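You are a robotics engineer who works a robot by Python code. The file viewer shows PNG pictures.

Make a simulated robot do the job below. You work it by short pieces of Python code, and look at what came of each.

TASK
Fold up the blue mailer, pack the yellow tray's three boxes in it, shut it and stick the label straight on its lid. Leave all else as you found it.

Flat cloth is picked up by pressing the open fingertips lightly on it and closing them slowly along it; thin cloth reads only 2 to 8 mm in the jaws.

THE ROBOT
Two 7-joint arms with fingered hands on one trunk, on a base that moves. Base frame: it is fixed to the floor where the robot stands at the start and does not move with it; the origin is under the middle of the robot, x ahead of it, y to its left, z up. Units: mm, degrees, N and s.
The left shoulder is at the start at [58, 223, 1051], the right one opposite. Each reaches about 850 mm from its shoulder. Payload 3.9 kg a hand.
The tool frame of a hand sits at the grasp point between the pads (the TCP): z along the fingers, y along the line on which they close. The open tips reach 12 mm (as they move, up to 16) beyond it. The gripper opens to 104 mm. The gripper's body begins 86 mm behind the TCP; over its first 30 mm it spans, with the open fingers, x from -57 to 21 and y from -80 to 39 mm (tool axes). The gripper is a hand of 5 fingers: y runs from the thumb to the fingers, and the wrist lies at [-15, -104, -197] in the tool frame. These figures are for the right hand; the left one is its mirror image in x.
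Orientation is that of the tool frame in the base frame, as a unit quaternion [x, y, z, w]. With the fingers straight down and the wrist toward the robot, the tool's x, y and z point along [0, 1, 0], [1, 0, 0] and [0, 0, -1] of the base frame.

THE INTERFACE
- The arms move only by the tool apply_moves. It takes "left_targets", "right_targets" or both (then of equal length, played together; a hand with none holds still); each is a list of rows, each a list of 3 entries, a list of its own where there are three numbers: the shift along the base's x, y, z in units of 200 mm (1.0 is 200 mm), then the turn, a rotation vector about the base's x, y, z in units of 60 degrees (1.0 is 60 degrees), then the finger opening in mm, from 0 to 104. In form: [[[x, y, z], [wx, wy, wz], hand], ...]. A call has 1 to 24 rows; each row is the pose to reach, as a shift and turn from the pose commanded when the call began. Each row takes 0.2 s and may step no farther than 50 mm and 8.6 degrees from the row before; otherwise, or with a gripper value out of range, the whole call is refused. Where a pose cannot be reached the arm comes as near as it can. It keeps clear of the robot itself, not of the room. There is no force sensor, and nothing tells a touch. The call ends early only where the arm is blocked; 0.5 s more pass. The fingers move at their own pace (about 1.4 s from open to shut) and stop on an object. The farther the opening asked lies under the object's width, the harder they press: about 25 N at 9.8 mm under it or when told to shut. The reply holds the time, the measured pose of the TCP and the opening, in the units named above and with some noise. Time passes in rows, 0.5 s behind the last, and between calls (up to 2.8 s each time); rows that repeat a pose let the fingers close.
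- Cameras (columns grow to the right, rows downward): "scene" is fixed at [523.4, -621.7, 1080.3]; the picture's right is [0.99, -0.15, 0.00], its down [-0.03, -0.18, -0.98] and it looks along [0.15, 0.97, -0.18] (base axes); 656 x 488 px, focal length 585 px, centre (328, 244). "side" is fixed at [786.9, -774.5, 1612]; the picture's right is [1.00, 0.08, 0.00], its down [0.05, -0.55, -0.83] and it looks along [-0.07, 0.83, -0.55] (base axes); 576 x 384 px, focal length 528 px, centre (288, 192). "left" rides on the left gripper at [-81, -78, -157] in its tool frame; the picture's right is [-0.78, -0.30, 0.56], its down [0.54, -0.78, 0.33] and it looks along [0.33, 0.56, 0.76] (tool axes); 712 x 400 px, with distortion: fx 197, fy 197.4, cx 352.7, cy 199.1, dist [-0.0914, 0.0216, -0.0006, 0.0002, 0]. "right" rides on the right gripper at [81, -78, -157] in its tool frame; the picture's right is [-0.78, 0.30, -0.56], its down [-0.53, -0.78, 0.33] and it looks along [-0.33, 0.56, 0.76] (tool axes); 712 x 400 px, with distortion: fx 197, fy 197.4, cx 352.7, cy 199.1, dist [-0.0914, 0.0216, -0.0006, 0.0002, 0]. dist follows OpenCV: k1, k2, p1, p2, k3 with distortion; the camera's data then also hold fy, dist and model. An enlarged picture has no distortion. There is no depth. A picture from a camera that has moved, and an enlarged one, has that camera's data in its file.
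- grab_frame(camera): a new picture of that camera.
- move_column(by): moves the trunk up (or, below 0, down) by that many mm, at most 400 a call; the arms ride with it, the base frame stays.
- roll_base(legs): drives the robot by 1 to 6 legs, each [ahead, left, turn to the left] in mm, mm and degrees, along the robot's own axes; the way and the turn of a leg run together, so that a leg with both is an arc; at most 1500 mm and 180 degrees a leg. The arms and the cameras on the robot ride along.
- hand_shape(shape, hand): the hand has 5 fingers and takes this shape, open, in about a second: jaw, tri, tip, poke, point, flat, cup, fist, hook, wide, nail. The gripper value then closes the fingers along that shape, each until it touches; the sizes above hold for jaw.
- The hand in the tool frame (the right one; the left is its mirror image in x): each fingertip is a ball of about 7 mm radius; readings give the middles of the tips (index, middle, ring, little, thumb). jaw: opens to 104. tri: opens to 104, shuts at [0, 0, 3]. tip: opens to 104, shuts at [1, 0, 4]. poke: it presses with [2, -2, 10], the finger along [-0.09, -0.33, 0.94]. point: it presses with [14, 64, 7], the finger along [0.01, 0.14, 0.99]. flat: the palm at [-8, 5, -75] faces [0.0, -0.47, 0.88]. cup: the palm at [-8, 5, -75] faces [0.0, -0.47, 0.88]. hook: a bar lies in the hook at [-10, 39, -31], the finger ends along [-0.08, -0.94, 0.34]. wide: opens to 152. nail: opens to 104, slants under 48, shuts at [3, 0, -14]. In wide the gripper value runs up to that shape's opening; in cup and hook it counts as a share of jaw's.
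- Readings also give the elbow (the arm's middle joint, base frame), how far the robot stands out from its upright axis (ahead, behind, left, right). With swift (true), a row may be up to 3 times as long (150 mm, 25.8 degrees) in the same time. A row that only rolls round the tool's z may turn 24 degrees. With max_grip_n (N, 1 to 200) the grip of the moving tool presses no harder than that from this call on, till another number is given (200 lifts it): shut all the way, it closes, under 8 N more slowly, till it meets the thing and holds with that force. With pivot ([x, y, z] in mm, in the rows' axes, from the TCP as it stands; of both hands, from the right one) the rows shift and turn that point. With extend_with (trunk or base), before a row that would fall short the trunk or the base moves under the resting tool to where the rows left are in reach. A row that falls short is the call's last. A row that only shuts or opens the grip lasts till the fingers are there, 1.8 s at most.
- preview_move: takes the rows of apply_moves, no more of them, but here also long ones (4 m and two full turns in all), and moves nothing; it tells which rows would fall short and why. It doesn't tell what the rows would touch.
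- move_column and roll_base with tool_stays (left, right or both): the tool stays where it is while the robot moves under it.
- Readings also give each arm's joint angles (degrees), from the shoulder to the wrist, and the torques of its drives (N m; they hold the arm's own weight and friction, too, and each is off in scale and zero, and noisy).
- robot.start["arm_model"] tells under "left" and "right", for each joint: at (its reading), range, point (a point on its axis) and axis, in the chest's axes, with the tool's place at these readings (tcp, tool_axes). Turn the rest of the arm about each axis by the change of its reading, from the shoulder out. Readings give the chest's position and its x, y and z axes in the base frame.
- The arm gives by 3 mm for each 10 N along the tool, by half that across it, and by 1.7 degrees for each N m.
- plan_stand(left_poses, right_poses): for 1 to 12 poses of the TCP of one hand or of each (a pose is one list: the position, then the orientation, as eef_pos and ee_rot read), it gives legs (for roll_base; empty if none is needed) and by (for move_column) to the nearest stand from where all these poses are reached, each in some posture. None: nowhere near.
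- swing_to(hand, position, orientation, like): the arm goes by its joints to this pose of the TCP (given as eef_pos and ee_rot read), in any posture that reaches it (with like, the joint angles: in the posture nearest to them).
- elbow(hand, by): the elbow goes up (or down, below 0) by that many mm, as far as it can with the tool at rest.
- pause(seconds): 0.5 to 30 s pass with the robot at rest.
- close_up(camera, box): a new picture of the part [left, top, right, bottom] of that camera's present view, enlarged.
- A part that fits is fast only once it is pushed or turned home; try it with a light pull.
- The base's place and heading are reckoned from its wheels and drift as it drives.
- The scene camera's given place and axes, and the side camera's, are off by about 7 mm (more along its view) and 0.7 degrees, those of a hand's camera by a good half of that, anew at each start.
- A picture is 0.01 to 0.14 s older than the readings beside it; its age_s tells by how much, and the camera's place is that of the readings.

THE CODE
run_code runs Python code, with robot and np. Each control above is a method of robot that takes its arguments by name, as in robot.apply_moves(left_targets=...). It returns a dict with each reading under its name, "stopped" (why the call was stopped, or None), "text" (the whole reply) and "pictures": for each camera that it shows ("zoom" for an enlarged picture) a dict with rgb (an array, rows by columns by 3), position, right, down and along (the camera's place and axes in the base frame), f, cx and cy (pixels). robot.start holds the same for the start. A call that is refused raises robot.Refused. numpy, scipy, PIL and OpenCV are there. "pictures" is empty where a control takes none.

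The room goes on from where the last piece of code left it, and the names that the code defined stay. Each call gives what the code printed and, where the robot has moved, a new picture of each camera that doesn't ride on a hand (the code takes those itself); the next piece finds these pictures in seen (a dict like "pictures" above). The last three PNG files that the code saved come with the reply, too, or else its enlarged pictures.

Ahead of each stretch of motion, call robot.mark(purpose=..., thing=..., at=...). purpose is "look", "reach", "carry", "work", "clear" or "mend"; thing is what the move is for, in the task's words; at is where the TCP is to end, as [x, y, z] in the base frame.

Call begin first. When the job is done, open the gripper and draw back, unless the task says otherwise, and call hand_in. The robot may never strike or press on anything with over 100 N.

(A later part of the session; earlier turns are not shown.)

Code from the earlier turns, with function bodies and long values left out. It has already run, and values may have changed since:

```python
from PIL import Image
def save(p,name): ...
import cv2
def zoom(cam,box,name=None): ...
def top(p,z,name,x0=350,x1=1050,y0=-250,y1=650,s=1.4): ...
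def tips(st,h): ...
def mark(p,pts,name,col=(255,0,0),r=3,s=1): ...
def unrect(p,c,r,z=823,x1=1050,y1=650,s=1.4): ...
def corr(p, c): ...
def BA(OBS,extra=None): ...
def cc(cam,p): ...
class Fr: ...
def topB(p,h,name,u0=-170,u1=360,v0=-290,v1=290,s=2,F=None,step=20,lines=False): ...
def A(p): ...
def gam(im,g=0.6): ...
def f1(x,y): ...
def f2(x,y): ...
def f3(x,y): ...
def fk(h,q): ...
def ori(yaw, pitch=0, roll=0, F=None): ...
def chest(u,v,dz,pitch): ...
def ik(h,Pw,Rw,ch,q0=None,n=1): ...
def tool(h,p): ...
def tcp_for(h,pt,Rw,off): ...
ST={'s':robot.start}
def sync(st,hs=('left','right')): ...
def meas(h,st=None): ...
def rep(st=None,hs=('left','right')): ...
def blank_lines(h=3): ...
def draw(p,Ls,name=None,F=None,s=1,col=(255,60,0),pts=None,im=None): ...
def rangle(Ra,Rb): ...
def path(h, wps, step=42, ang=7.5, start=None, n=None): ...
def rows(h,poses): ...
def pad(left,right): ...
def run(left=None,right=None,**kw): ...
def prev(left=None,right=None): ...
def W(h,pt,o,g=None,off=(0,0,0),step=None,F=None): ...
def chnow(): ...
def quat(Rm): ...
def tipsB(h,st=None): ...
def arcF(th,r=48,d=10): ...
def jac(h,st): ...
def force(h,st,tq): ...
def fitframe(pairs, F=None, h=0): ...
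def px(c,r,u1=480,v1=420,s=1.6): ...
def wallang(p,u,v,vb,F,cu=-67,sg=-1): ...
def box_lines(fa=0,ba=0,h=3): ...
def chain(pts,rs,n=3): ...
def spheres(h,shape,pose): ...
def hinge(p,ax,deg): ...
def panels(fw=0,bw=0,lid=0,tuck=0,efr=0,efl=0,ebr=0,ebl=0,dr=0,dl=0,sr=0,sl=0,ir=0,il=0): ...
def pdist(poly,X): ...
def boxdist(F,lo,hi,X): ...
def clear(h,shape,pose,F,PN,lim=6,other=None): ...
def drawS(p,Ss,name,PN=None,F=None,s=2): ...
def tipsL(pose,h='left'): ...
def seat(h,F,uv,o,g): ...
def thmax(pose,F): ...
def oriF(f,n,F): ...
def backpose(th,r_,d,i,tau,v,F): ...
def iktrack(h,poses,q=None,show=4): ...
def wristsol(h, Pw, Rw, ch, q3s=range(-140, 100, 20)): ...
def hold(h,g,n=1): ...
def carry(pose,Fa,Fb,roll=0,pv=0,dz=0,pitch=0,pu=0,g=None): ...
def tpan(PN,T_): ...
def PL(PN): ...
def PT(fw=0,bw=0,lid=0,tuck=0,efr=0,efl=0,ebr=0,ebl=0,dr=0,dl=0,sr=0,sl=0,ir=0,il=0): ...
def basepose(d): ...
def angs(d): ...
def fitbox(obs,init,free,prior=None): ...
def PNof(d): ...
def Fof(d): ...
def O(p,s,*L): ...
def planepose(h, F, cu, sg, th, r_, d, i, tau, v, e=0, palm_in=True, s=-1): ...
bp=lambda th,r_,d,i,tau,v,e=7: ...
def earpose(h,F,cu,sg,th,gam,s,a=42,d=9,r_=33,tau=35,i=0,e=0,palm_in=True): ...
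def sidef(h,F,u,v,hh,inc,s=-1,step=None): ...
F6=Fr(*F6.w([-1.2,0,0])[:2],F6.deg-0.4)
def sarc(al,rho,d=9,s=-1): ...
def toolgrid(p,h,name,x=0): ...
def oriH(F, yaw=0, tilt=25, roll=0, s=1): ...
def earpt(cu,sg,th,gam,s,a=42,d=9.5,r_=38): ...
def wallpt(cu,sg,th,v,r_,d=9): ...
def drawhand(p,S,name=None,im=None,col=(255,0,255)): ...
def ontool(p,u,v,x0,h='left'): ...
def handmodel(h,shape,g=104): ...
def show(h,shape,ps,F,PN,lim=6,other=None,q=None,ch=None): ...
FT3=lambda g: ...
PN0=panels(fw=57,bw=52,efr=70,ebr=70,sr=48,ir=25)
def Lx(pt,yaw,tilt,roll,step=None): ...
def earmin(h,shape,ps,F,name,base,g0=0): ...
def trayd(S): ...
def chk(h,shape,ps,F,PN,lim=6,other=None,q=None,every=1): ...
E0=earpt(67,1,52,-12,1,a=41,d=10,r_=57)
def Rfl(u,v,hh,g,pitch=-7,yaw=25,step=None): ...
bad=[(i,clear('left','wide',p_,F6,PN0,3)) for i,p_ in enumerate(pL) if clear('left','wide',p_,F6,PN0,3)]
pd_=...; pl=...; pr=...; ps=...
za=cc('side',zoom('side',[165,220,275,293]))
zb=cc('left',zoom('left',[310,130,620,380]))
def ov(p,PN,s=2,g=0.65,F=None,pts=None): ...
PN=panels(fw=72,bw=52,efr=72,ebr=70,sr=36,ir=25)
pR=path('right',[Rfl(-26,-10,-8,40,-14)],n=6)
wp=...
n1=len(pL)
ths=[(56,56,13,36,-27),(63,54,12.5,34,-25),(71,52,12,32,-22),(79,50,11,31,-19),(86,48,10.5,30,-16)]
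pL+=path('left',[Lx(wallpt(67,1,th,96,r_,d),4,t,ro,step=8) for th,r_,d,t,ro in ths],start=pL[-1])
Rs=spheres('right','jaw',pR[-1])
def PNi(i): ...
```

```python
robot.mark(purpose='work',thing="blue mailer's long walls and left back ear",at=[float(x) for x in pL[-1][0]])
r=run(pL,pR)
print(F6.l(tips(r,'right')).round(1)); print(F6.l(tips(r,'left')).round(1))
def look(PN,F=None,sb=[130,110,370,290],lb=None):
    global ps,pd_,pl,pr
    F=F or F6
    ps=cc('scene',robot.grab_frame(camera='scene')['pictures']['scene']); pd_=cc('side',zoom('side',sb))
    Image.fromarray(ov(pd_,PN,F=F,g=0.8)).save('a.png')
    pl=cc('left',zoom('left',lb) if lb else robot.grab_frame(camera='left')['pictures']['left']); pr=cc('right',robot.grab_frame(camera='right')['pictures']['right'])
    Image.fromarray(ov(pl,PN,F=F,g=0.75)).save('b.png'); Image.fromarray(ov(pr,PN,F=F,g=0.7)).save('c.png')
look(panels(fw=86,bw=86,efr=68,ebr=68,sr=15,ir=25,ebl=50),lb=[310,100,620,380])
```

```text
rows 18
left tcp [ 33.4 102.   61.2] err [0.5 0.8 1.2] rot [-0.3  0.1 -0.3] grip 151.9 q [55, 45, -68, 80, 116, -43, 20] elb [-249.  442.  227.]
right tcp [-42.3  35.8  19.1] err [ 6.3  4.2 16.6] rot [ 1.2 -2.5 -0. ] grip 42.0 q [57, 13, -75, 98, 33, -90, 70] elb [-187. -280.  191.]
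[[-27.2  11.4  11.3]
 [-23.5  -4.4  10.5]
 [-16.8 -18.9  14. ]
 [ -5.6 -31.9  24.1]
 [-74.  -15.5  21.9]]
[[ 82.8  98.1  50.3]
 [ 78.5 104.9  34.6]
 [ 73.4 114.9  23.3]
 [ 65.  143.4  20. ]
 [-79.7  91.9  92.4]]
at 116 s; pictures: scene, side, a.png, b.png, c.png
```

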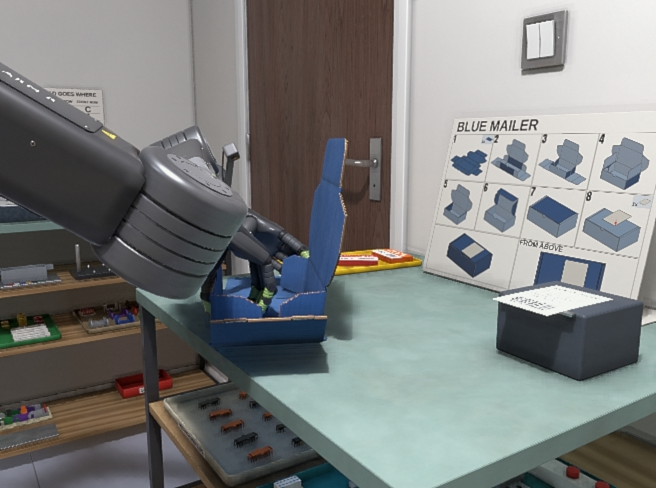

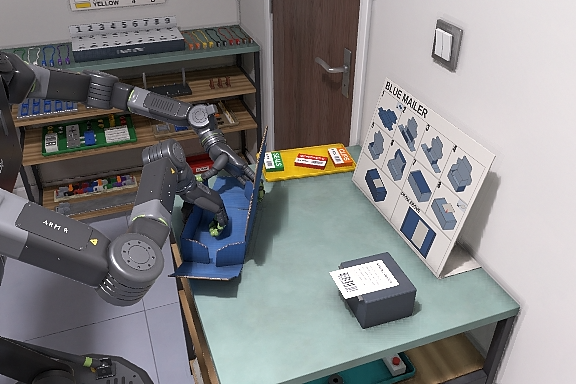

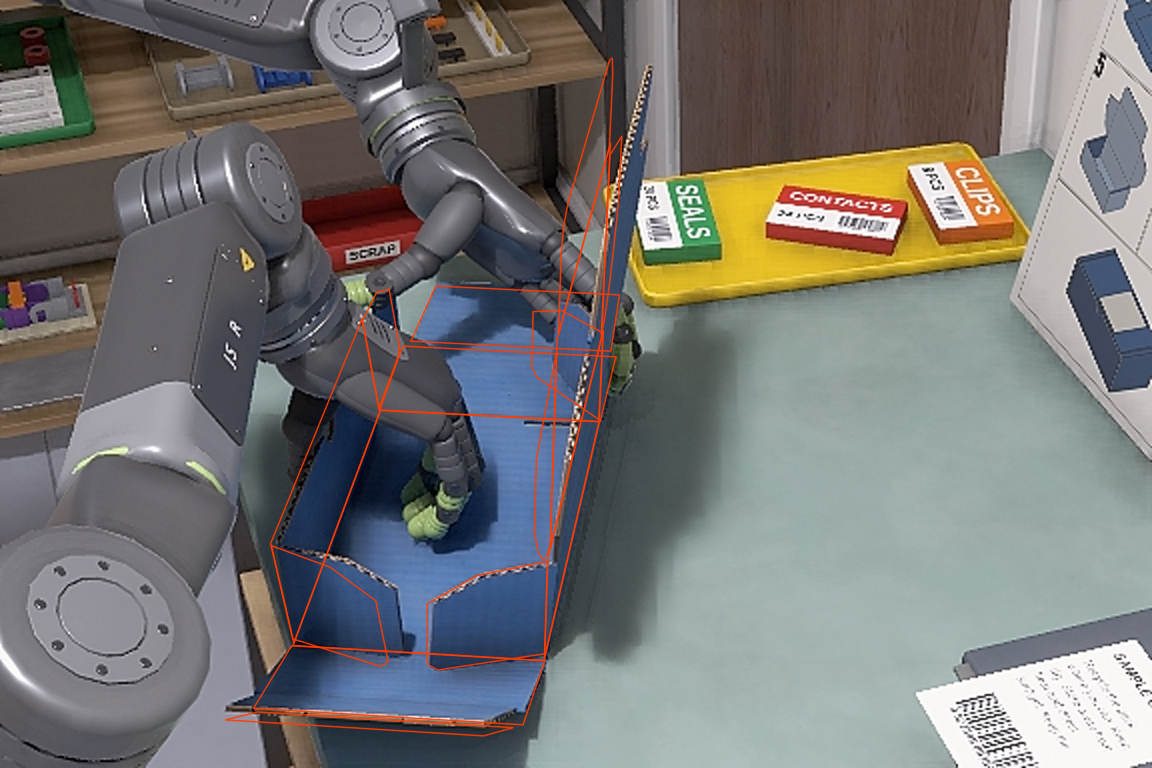

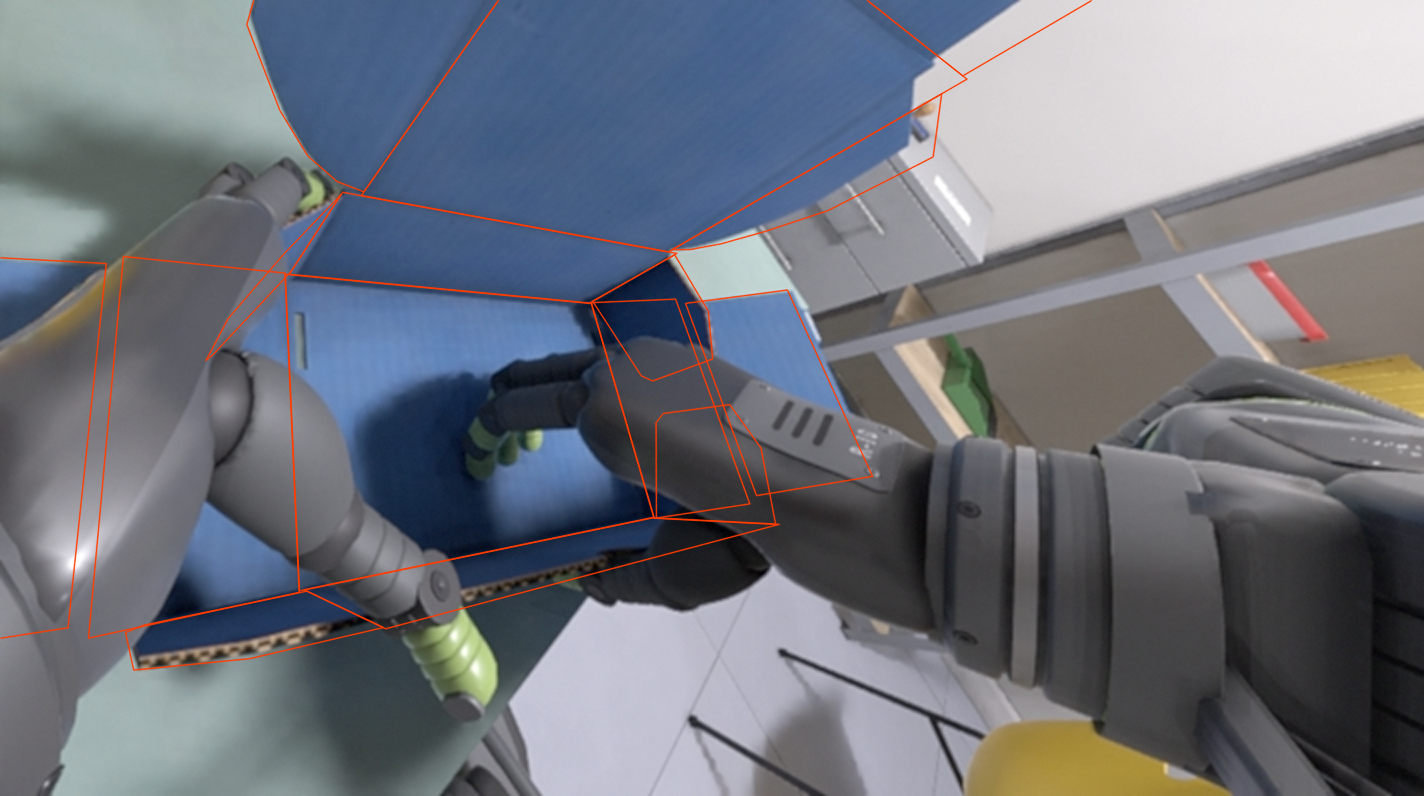

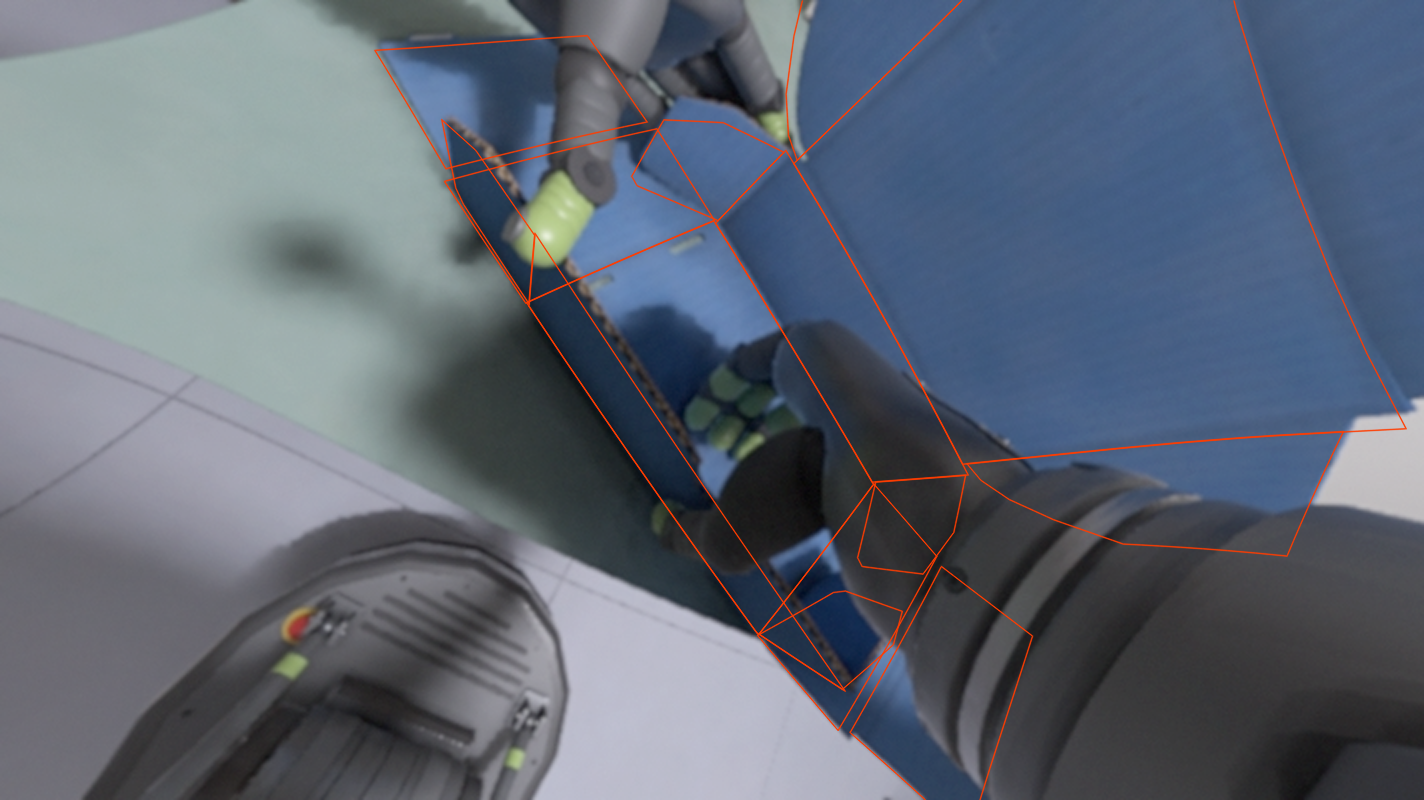

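```python
def IXg(g):
    return handmodel('right','wide',g)['index'][-1,:3]
def Lxg(pt,yaw,tilt,roll,g,step=None): return W('left',pt,oriH(F6,yaw,tilt,roll),g,IXg(g),F=F6,step=step)
PN=panels(fw=86,bw=86,efr=80,ebr=70,sr=17,ir=25,ebl=50)
for g in (152,146):
  for roll in(-13,-11,-9,-7):
    ps_=Lxg((78.5,96,48),4,31,roll,g); S=spheres('left','wide',ps_); T_=F6.l(S['thumb'][:,:3]); d=pdist(PN['front'],T_)-S['thumb'][:,3]-0.5
    print(g,roll,'tip',T_[-1].round(0),'ip',T_[-5].round(0),'min',d.min().round(1),d.argmin(),clear('left','wide',ps_,F6,PN,3))
```

```text
152 -13 tip [-83.  88.  82.] ip [-63.  97.  82.] min 4.5 9 ['index-back:-4', 'index-ebl:-4', 'middle-back:-4', 'middle-ebl:-4', 'ring-back:1', 'ring-ebl:0']
152 -11 tip [-84.  88.  77.] ip [-64.  97.  77.] min -0.7 9 ['index-back:-4', 'index-ebl:-4', 'middle-back:-3', 'middle-ebl:-3', 'ring-back:2', 'ring-ebl:1', 'thumb-front:-2']
152 -9 tip [-85.  87.  71.] ip [-65.  97.  72.] min -5.9 9 ['index-back:-4', 'index-ebl:-4', 'middle-back:-3', 'middle-ebl:-3', 'ring-back:2', 'ring-ebl:2', 'thumb-front:-7', 'thumb-efl:1']
152 -7 tip [-86.  87.  65.] ip [-66.  97.  67.] min -9.0 9 ['index-back:-4', 'index-ebl:-4', 'middle-back:-3', 'middle-ebl:-3', 'ring-back:3', 'ring-ebl:2', 'thumb-front:-10', 'thumb-efl:-1']
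146 -13 tip [-78.  88.  81.] ip [-59.  99.  82.] min 4.1 11 ['index-back:-3', 'index-ebl:-3', 'middle-back:-4', 'middle-ebl:-4', 'ring-back:1', 'ring-ebl:0']
146 -11 tip [-79.  88.  76.] ip [-60.  99.  78.] min -1.0 10 ['index-back:-3', 'index-ebl:-3', 'middle-back:-3', 'middle-ebl:-3', 'ring-back:2', 'ring-ebl:1', 'thumb-front:-2']
146 -9 tip [-80.  88.  70.] ip [-61.  99.  73.] min -6.2 10 ['index-back:-3', 'index-ebl:-3', 'middle-back:-3', 'middle-ebl:-3', 'ring-back:2', 'ring-ebl:2', 'thumb-front:-7', 'thumb-efl:1']
146 -7 tip [-80.  88.  64.] ip [-62.  99.  68.] min -8.7 10 ['index-back:-3', 'index-ebl:-3', 'middle-back:-2', 'middle-ebl:-2', 'ring-back:3', 'ring-ebl:2', 'thumb-front:-10', 'thumb-efl:0']
at 116 s; pictures: none, as the robot has not moved
```

```python
tqL=np.array(ST['s']['left_joint torques'])
pR=path('right',[Rfl(-26,-10,-8,46,-14)],n=2)
pL=[Lxg((79.5,96,48.5),4,31,-15,147),Lxg((78.5,96,48),4,31,-13.5,147),Lxg((78.5,96,48),4,31,-11.5,147),Lxg((78.5,96,48),4,31,-9.5,147),Lxg((78.5,96,47.5),4,31,-8.5,147)]
robot.mark(purpose='work',thing="blue mailer's long walls",at=[float(x) for x in pL[-1][0]])
r=run(pL,pR)
print(F6.l(tips(r,'right')).round(1)); print(F6.l(tips(r,'left')).round(1)); print(force('left',r,tqL))
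look(panels(fw=86,bw=86,efr=80,ebr=70,sr=17,ir=25,ebl=40),lb=[310,100,620,380])
```

```text
rows 5
left tcp [ 33.9 103.8  51. ] err [1.4 0.1 2.2] rot [-0.3  0.5  0.3] grip 148.7 q [50, 45, -64, 81, 117, -39, 12] elb [-263.  438.  217.]
right tcp [-44.7  35.9  19.4] err [ 6.7  4.6 16.2] rot [ 1.  -3.1 -0.2] grip 47.9 q [57, 13, -75, 98, 33, -91, 71] elb [-186. -277.  193.]
[[-27.8  12.   10. ]
 [-19.9  -2.5   9.4]
 [-12.2 -17.1  13.8]
 [ -2.4 -30.4  24.9]
 [-81.4 -19.   22.2]]
[[ 80.8  99.3  49.9]
 [ 76.8 105.8  34.9]
 [ 72.  114.1  21.5]
 [ 62.3 138.1  16.4]
 [-81.7  89.1  74.5]]
[ 0.7 -1.3  4.4]
at 117 s; pictures: scene, side, a.png, b.png, c.png
```

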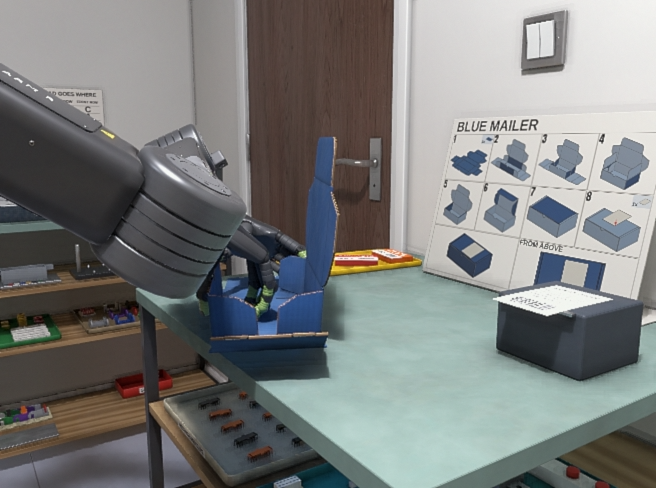

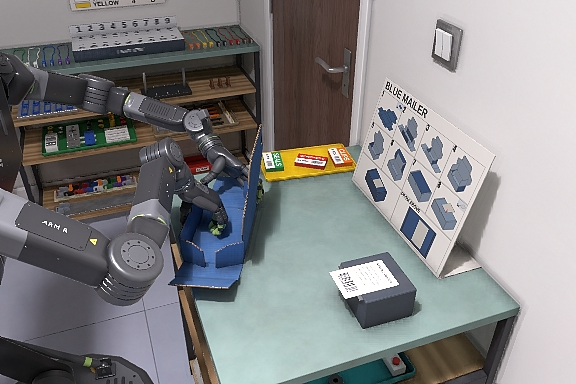

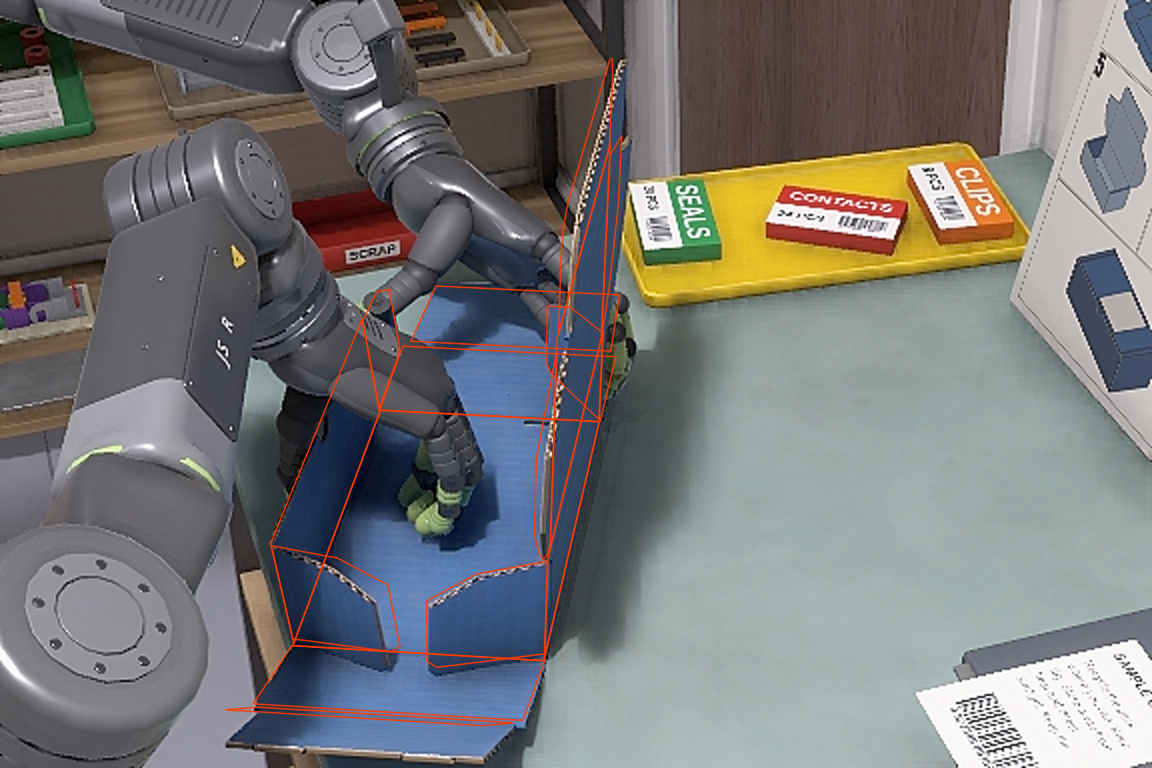

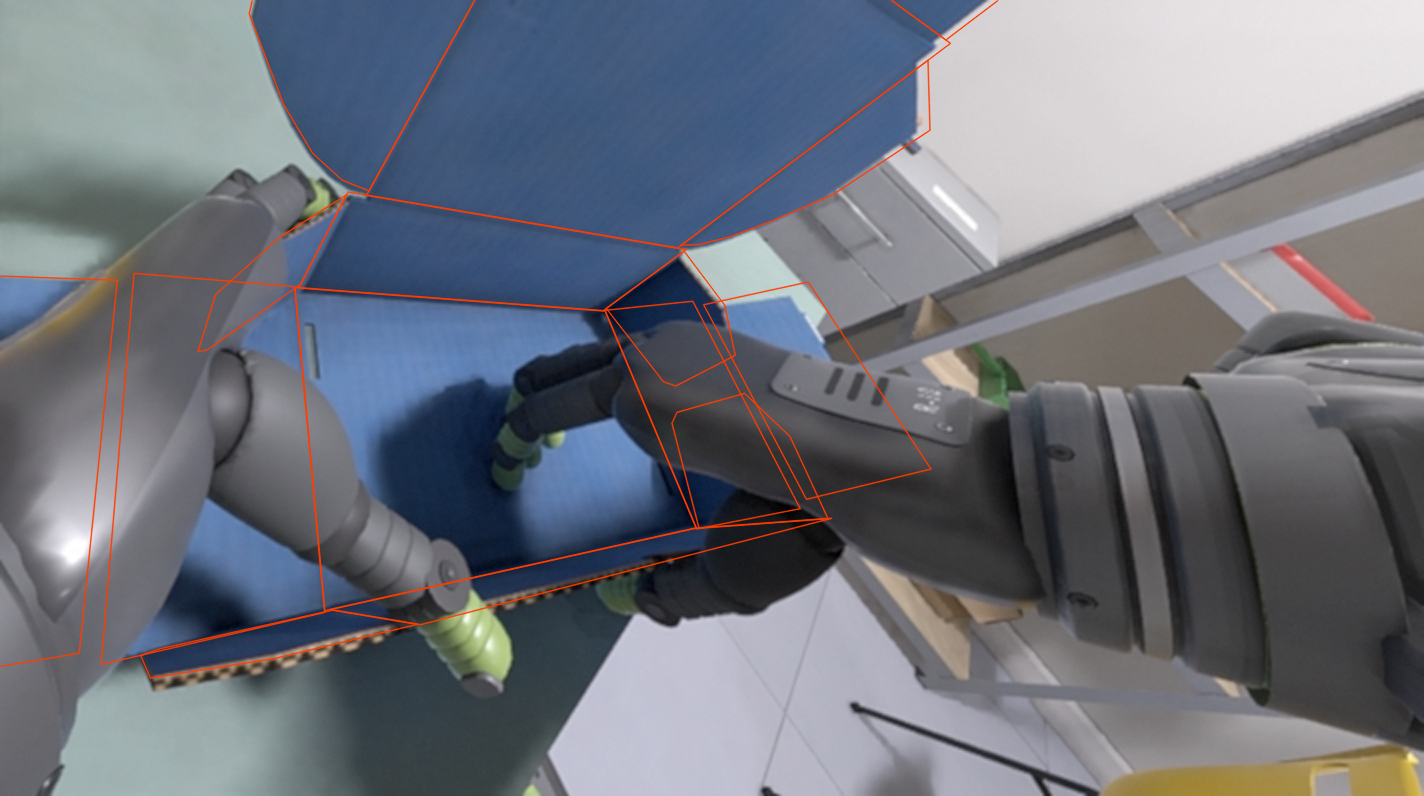

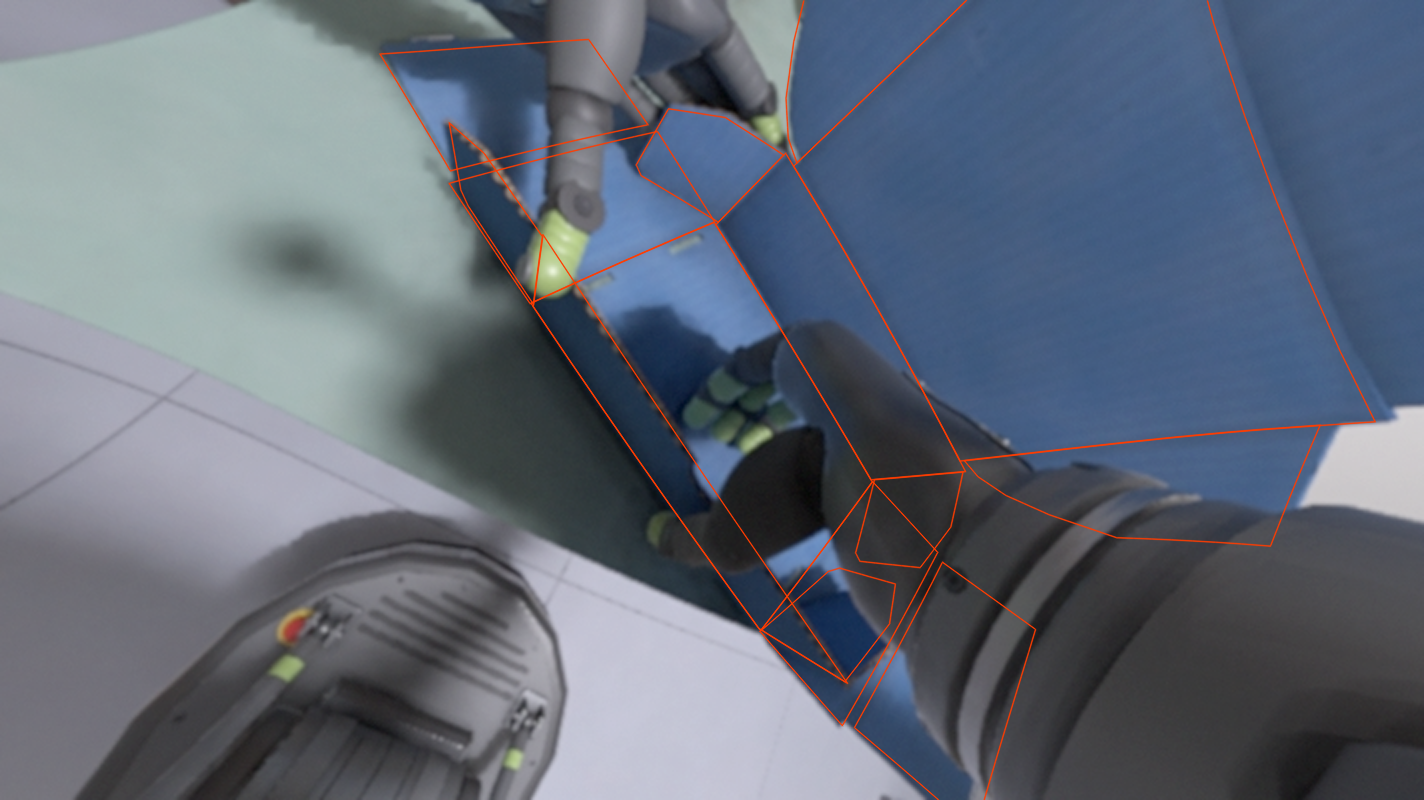

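```python
pL=[Lxg((78.5,96,47.5),4,31,-7,144),Lxg((78.5,96,47),4,31,-5.8,144)]
pR=[hold('right',46)[0]]*2+path('right',[Rfl(-24,-8,0,72,-10)],n=3)
pL+=[pL[-1]]*3
robot.mark(purpose='clear',thing="blue mailer's front wall",at=[float(x) for x in pR[-1][0]])
r=run(pL,pR)
print(F6.l(tips(r,'right')).round(1)); print(F6.l(tips(r,'left')).round(1)); print(force('left',r,tqL))
look(panels(fw=86,bw=86,efr=67,ebr=67,sr=15,ir=8,ebl=40),lb=[310,100,620,380])
```

```text
rows 5
left tcp [ 34.2 104.7  49.9] err [-0.1  0.3  4.9] rot [-0.1  1.2  0.1] grip 144.0 q [49, 45, -63, 81, 118, -38, 9] elb [-266.  438.  211.]
right tcp [-63.1  33.8  20.3] err [-0.7  2.6  8.8] rot [ 0.6 -1.7  0. ] grip 71.7 q [56, 14, -77, 104, 29, -93, 74] elb [-192. -284.  186.]
[[ -31.    11.     9.7]
 [ -22.1   -4.3   10. ]
 [ -17.5  -19.4   14.1]
 [ -10.1  -33.4   26.9]
 [-108.2  -32.1   23.7]]
[[ 78.8  98.3  50.9]
 [ 75.7 104.7  35.2]
 [ 69.7 112.3  22.8]
 [ 61.9 137.3  19.6]
 [-79.9  87.7  73. ]]
[-1.7  1.1 10.5]
at 119 s; pictures: scene, side, a.png, b.png, c.png
```

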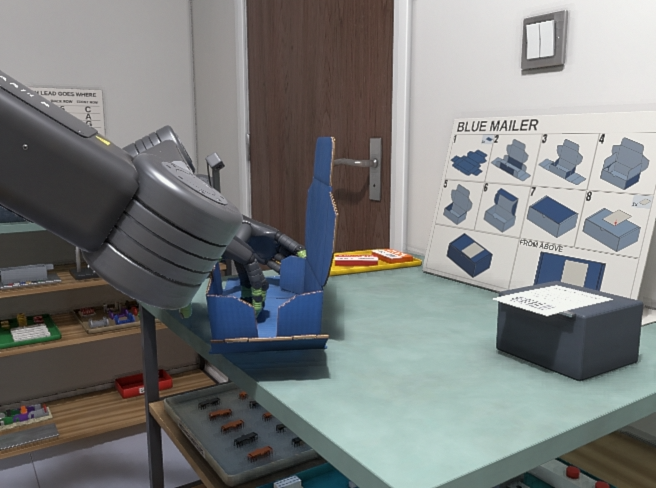

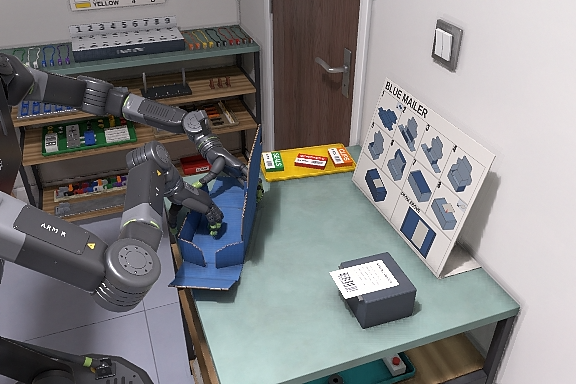

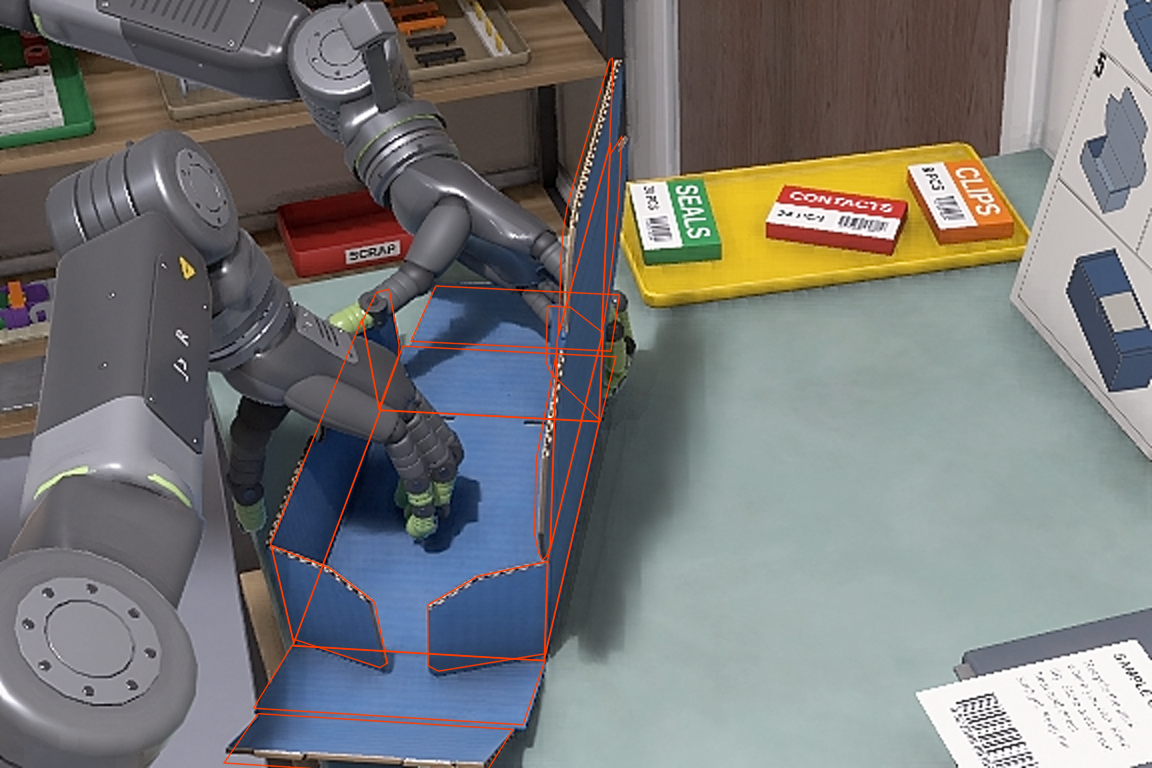

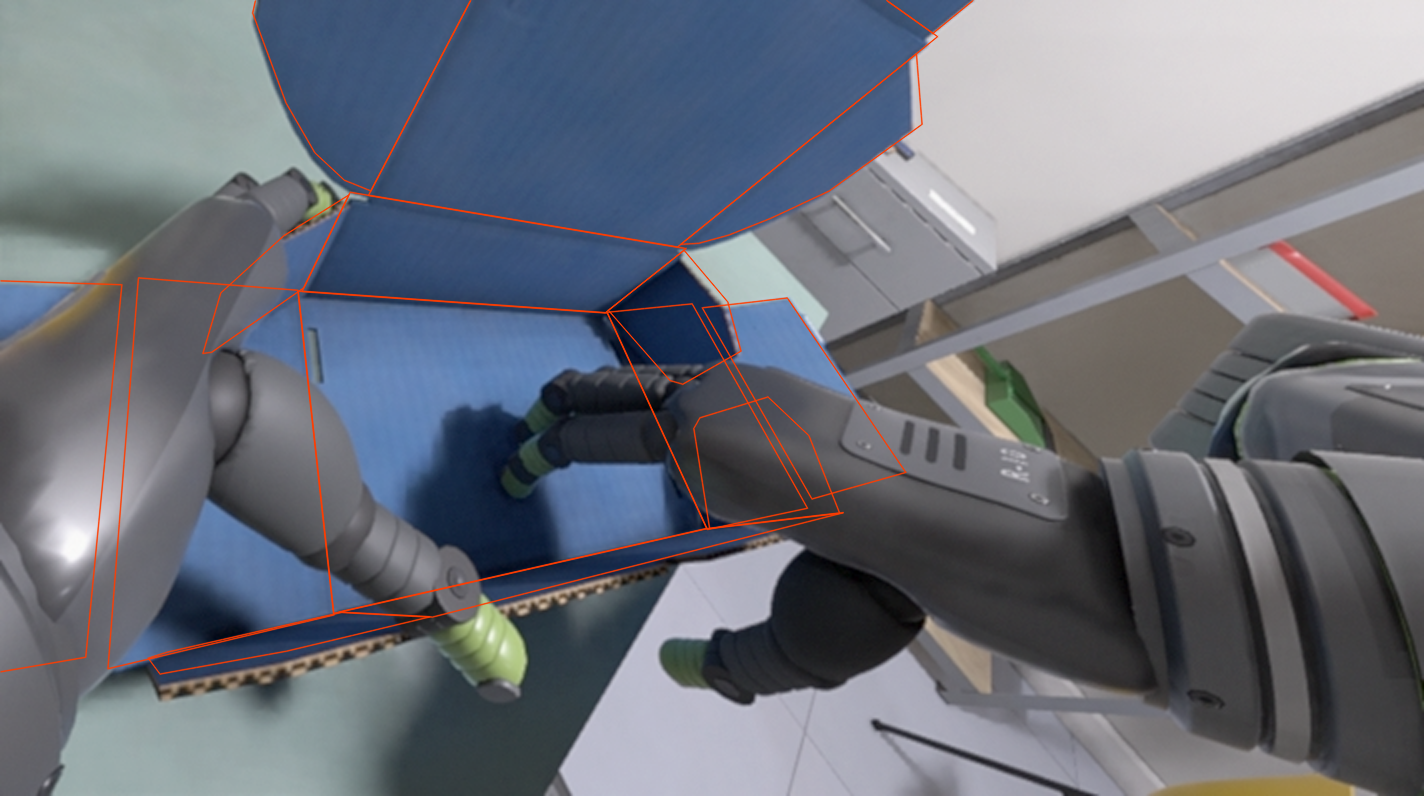

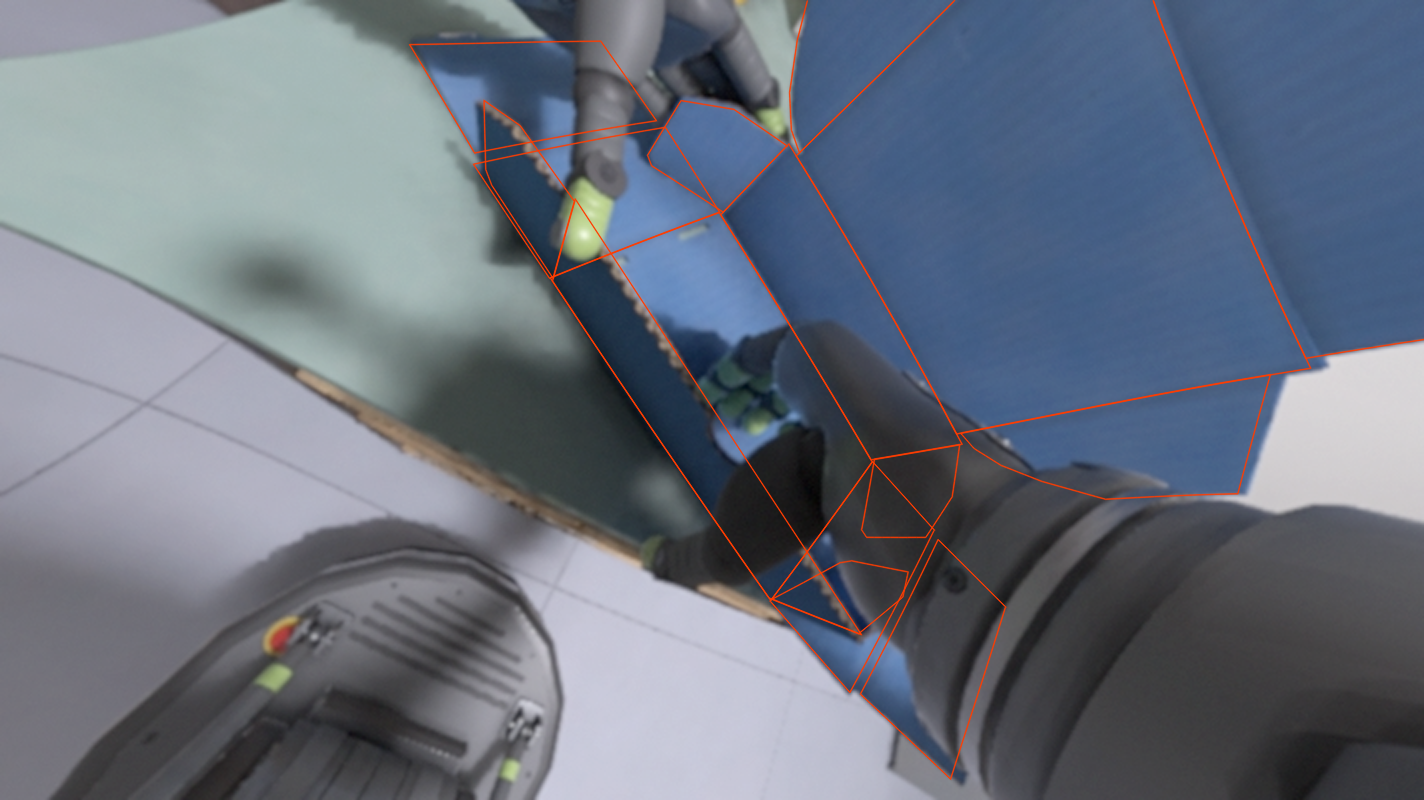

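```python
PN=panels(fw=84,bw=87,efr=67,ebr=67,sr=15,ir=11,ebl=40)
def Rt(u,v,hh,yaw,pitch,g,step=None,off=(0,0,3)): return W('right',(u,v,hh),(yaw,pitch,0),g,off,F=F6,step=step)
THJ=lambda g:(0,-g/2-8,2)
wp=[Rfl(-24,-10,22,72,-8,step=14),Rfl(-22,-40,88,72,-3,step=35),Rt(-14,-120,92,18,0,44),Rt(-3,-146,72,14,0,40,step=25),Rt(-2,-146,43,14,0,40,step=25),Rt(-2,-98,43,14,0,40,step=14)]
pR=path('right',wp); n1=len(pR)
wp2=[Rt(-4,-122,88,22,4,46,step=30),W('right',(-6,-235,135),(60,30,0),66,THJ(66),F=F6),W('right',(-4,-285,90),(90,52,0),76,THJ(76),F=F6)]
pR+=path('right',wp2,start=pR[-1])
Ls=spheres('left','wide',(*meas('left'),144))
chk('right','jaw',pR,F6,lambda i:PN if i<n1 else panels(fw=84,bw=87,efr=80,ebr=80,sr=33,ir=15,ebl=40),other=Ls)
prev(None,pR)
```

```text
0  tcp [-67. -17.  23.] idx [-31.   7.  13.] thb [-107.  -35.   28.] q [ 74.  15. -96. 103.  43. -82.  88.] 0.0 el [-153. -291.  273.] ['index-floor:2', 'index-table:5', 'middle-floor:2', 'middle-table:5', 'ring-floor:5']
1  tcp [-67. -21.  45.] idx [-31.   2.  37.] thb [-107.  -40.   48.] q [ 79.  16. -98. 107.  44. -83.  91.] 0.0 el [-148. -296.  295.] []
2  tcp [-68. -37.  84.] idx [-32. -13.  77.] thb [-108.  -55.   85.] q [  86.   18. -100.  114.   48.  -83.   95.] 0.0 el [-144. -310.  337.] []
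3  tcp [-60. -58.  95.] idx [-25. -37.  89.] thb [-98. -75.  94.] q [  88.   22. -101.  118.   46.  -84.   97.] 0.0 el [-150. -332.  345.] []
4  tcp [-31. -95.  95.] idx [ -1. -77.  91.] thb [ -64. -107.   94.] q [ 85.  30. -98. 121.  43. -85.  95.] 0.0 el [-168. -372.  335.] []
5  tcp [ -12. -125.   94.] idx [  15. -111.   91.] thb [ -40. -134.   92.] q [ 83.  36. -96. 122.  41. -85.  93.] 0.0 el [-186. -400.  326.] []
6  tcp [  -4. -145.   79.] idx [  22. -132.   75.] thb [ -31. -152.   77.] q [ 78.  39. -95. 123.  38. -86.  93.] 0.0 el [-200. -415.  308.] []
7  tcp [  -2. -146.   53.] idx [  23. -134.   49.] thb [ -30. -153.   51.] q [ 72.  39. -92. 121.  32. -86.  91.] 0.0 el [-208. -414.  278.] ['index-ebr:-1']
8  tcp [  -2. -144.   46.] idx [  24. -132.   42.] thb [ -29. -151.   44.] q [ 70.  38. -91. 120.  31. -86.  90.] 0.0 el [-210. -412.  270.] ['index-ebr:-2']
9  tcp [  -1. -135.   46.] idx [  24. -123.   42.] thb [ -28. -142.   44.] q [ 71.  36. -92. 118.  32. -86.  91.] 0.0 el [-203. -404.  272.] ['index-ebr:-10']
10  tcp [  -1. -119.   46.] idx [  24. -107.   42.] thb [ -29. -126.   44.] q [ 72.  33. -93. 116.  32. -86.  92.] 0.0 el [-193. -390.  274.] ['index-ebr:5', 'middle-ebr:-9', 'thumb-efr:-7']
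11  tcp [ -2. -98.  46.] idx [ 23. -85.  42.] thb [ -29. -105.   44.] q [ 74.  30. -94. 113.  33. -86.  94.] 0.0 el [-180. -370.  278.] ['ring-ebr:-9', 'little-ebr:3', 'thumb-efr:2']
12  tcp [  -4. -112.   75.] idx [ 22. -97.  72.] thb [ -32. -121.   72.] q [ 76.  34. -93. 120.  34. -85.  90.] 0.0 el [-189. -393.  293.] ['middle-ebr:-1', 'thumb-efr:2']
13  tcp [  -4. -126.   95.] idx [  22. -108.   94.] thb [ -32. -138.   91.] q [ 75.  39. -89. 125.  32. -83.  84.] 0.0 el [-206. -417.  293.] []
14  tcp [  -2. -139.  111.] idx [  24. -118.  113.] thb [ -30. -155.  104.] q [ 68.  46. -81. 129.  28. -78.  75.] 0.0 el [-236. -445.  275.] []
15  tcp [   1. -153.  126.] idx [  25. -129.  131.] thb [ -26. -173.  116.] q [ 60.  52. -72. 132.  27. -71.  66.] 0.0 el [-271. -470.  262.] []
16  tcp [   5. -167.  139.] idx [  27. -140.  146.] thb [ -21. -190.  126.] q [ 52.  57. -63. 134.  29. -62.  56.] 0.0 el [-306. -490.  254.] []
17  tcp [   8. -181.  149.] idx [  27. -150.  159.] thb [ -16. -206.  133.] q [ 43.  62. -53. 134.  33. -51.  46.] 0.0 el [-341. -506.  252.] []
18  tcp [  10. -194.  155.] idx [  27. -161.  169.] thb [ -10. -222.  136.] q [ 34.  66. -44. 133.  39. -40.  35.] 0.0 el [-372. -519.  255.] []
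19  tcp [  11. -206.  157.] idx [  24. -171.  175.] thb [  -6. -235.  135.] q [ 29.  71. -41. 131.  49. -27.  22.] 0.0 el [-393. -530.  271.] []
20  tcp [  11. -217.  156.] idx [  20. -181.  177.] thb [  -3. -247.  131.] q [ 32.  77. -48. 126.  76. -12.  -5.] 0.0 el [-404. -540.  300.] []
21  tcp [   9. -228.  153.] idx [  14. -193.  177.] thb [  -2. -258.  125.] q [  4.  64. -13. 121. 108. -27. -46.] 0.0 el [-436. -517.  224.] []
22  tcp [   6. -238.  148.] idx [   7. -204.  175.] thb [  -2. -268.  116.] q [  0.  38.   8. 116. 103. -58. -53.] 0.0 el [-447. -428.  113.] []
23  tcp [   1. -249.  139.] idx [  -1. -216.  170.] thb [  -2. -277.  104.] q [  1.  33.  12. 109. 109. -68. -63.] 0.0 el [-442. -404.   96.] []
24  tcp [  -4. -258.  127.] idx [ -10. -228.  161.] thb [  -4. -285.   90.] q [  2.  32.  12. 102. 117. -75. -72.] 0.0 el [-437. -399.   93.] []
rows 25 every row is in reach
right fingertips at the last pose, as now bent (base frame): [[539.0, -19.0, 980.0], [556.0, -18.0, 983.0], [572.0, -23.0, 982.0], [587.0, -34.0, 989.0], [545.0, -74.0, 911.0]]
at 119 s; pictures: scene, side
```

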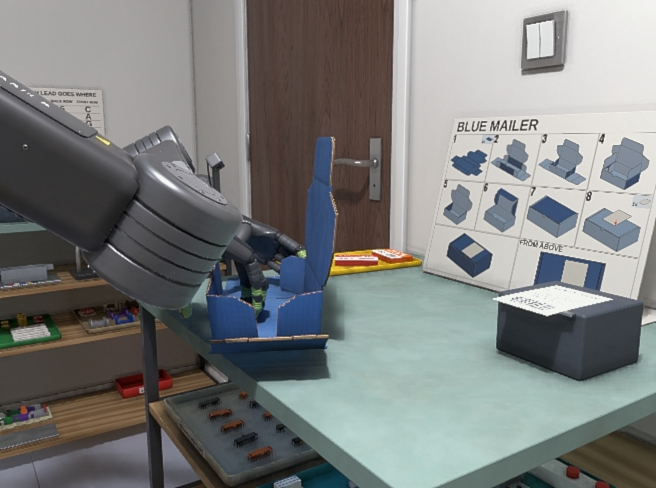

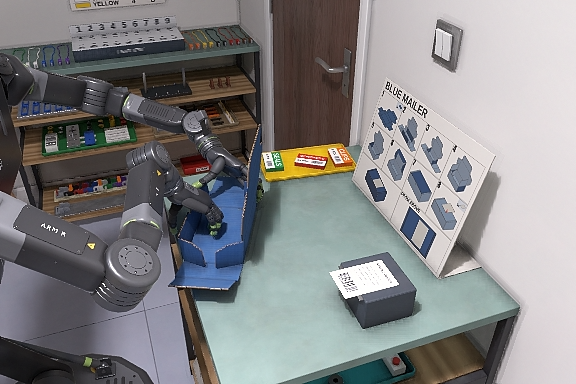

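```python
wp=[Rfl(-24,-10,22,72,-8,step=14),Rfl(-22,-40,88,72,-3,step=35),Rt(-14,-125,92,18,0,44),Rt(-3,-153,72,14,0,40,step=25),Rt(-2,-153,44,14,0,40,step=25),Rt(-2,-100,43,14,0,40,step=14)]
pR=path('right',wp); n1=len(pR)
wp2=[Rt(-4,-122,88,26,0,46,step=30),W('right',(-6,-215,140),(72,6,0),56,FT3(56),F=F6),W('right',(-8,-262,118),(90,28,0),56,FT3(56),F=F6)]
pR+=path('right',wp2,start=pR[-1])
bad=[(i,clear('right','jaw',p_,F6,PN,3)) for i,p_ in enumerate(pR[1:n1-3]) if clear('right','jaw',p_,F6,PN,3)]; print(bad)
chk('right','jaw',pR[n1:],F6,panels(fw=84,bw=87,efr=80,ebr=80,sr=35,ir=15,ebl=40),other=Ls,every=2)
prev(None,pR)
```

```text
[(8, ['index-ebr:1'])]
0  tcp [  -3. -112.   76.] idx [ 22. -96.  72.] thb [ -31. -123.   74.] q [ 77.  35. -92. 118.  37. -83.  86.] 0.0 el [-189. -396.  298.] ['middle-ebr:-1', 'thumb-efr:4']
2  tcp [  -8. -144.  107.] idx [  14. -121.  104.] thb [ -34. -162.  104.] q [ 74.  46. -84. 126.  41. -75.  67.] 0.0 el [-229. -447.  298.] []
4  tcp [ -19. -186.  127.] idx [  -2. -156.  125.] thb [ -41. -211.  123.] q [ 66.  58. -72. 131.  51. -65.  45.] 0.0 el [-288. -493.  294.] []
6  tcp [ -27. -227.  138.] idx [ -17. -193.  138.] thb [ -42. -258.  133.] q [ 56.  69. -60. 131.  68. -55.  17.] 0.0 el [-345. -524.  300.] []
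8  tcp [ -26. -258.  138.] idx [ -23. -222.  141.] thb [ -35. -292.  129.] q [ 31.  74. -35. 127.  88. -48. -16.] 0.0 el [-397. -536.  288.] []
10  tcp [ -22. -284.  119.] idx [ -25. -249.  130.] thb [ -25. -316.  104.] q [  1.  57.   1. 118. 102. -62. -48.] 0.0 el [-443. -500.  193.] []
11  tcp [ -19. -295.  105.] idx [ -25. -262.  119.] thb [ -19. -326.   86.] q [ -1.  51.   5. 111. 109. -68. -61.] 0.0 el [-450. -481.  165.] []
rows 25 every row is in reach
right fingertips at the last pose, as now bent (base frame): [[524.0, -45.0, 943.0], [541.0, -43.0, 944.0], [557.0, -48.0, 946.0], [572.0, -55.0, 957.0], [529.0, -124.0, 902.0]]
at 119 s; pictures: scene, side
```

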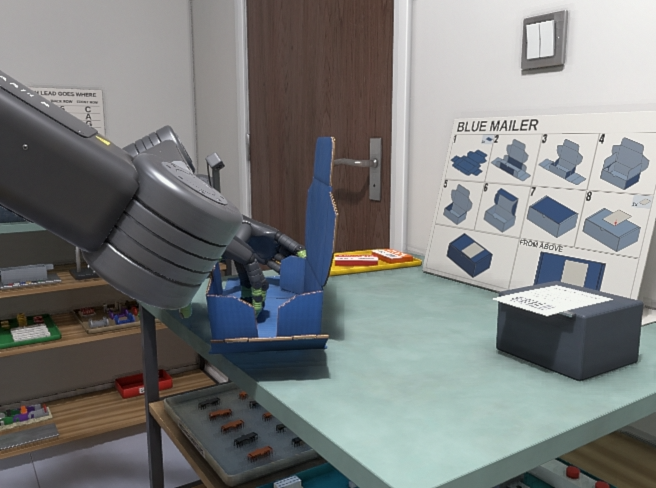

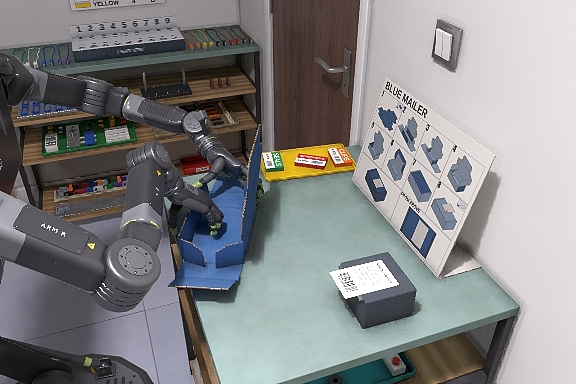

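```python
robot.mark(purpose='work',thing="blue mailer's right ears",at=[float(x) for x in pR[n1-1][0]])
r=run(None,pR[:n1])
p1=cc('side',zoom('side',[130,140,340,300])); save(p1,'c.png')
robot.mark(purpose='reach',thing="blue mailer's right side wall",at=[float(x) for x in pR[-1][0]])
r=run(None,pR[n1:]); rep(hs=['left']); print(F6.l(tips(r,'left')).round(1)); print(force('left',r,tqL))
PN=panels(fw=84,bw=87,efr=80,ebr=80,sr=30,ir=12,ebl=40)
pd_=cc('side',zoom('side',[130,140,340,300])); Image.fromarray(ov(pd_,PN,g=0.8)).save('a.png')
pl=cc('left',zoom('left',[330,100,620,380])); Image.fromarray(ov(pl,PN,g=0.75)).save('b.png')
```

```text
rows 13
right tcp [-29.6 -69.1  47.1] err [0.1 0.7 1.1] rot [-0.1  0.1  0.3] grip 40.1 q [56, 28, -74, 114, 24, -95, 79] elb [-212. -367.  199.]
rows 12
right tcp [-112.6 -248.7  105. ] err [-1.4 -0.8  0. ] rot [ 0.2 -0.2 -0.3] grip 55.5 q [39, 84, -60, 112, 150, -38, -90] elb [-419. -548.  335.]
left tcp [ 35.5 104.4  50.3] err [1.2 0.1 5.3] rot [0.1 1.2 0.1] grip 143.3 q [49, 45, -63, 81, 118, -38, 9] elb [-268.  442.  208.]
[[ 80.1  98.5  51.2]
 [ 76.5 104.2  36.6]
 [ 70.2 112.8  22.6]
 [ 62.3 135.3  19.1]
 [-79.1  86.9  74.5]]
[-2.8  2.3 11.4]
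at 126 s; pictures: scene, side, c.png, a.png, b.png
```

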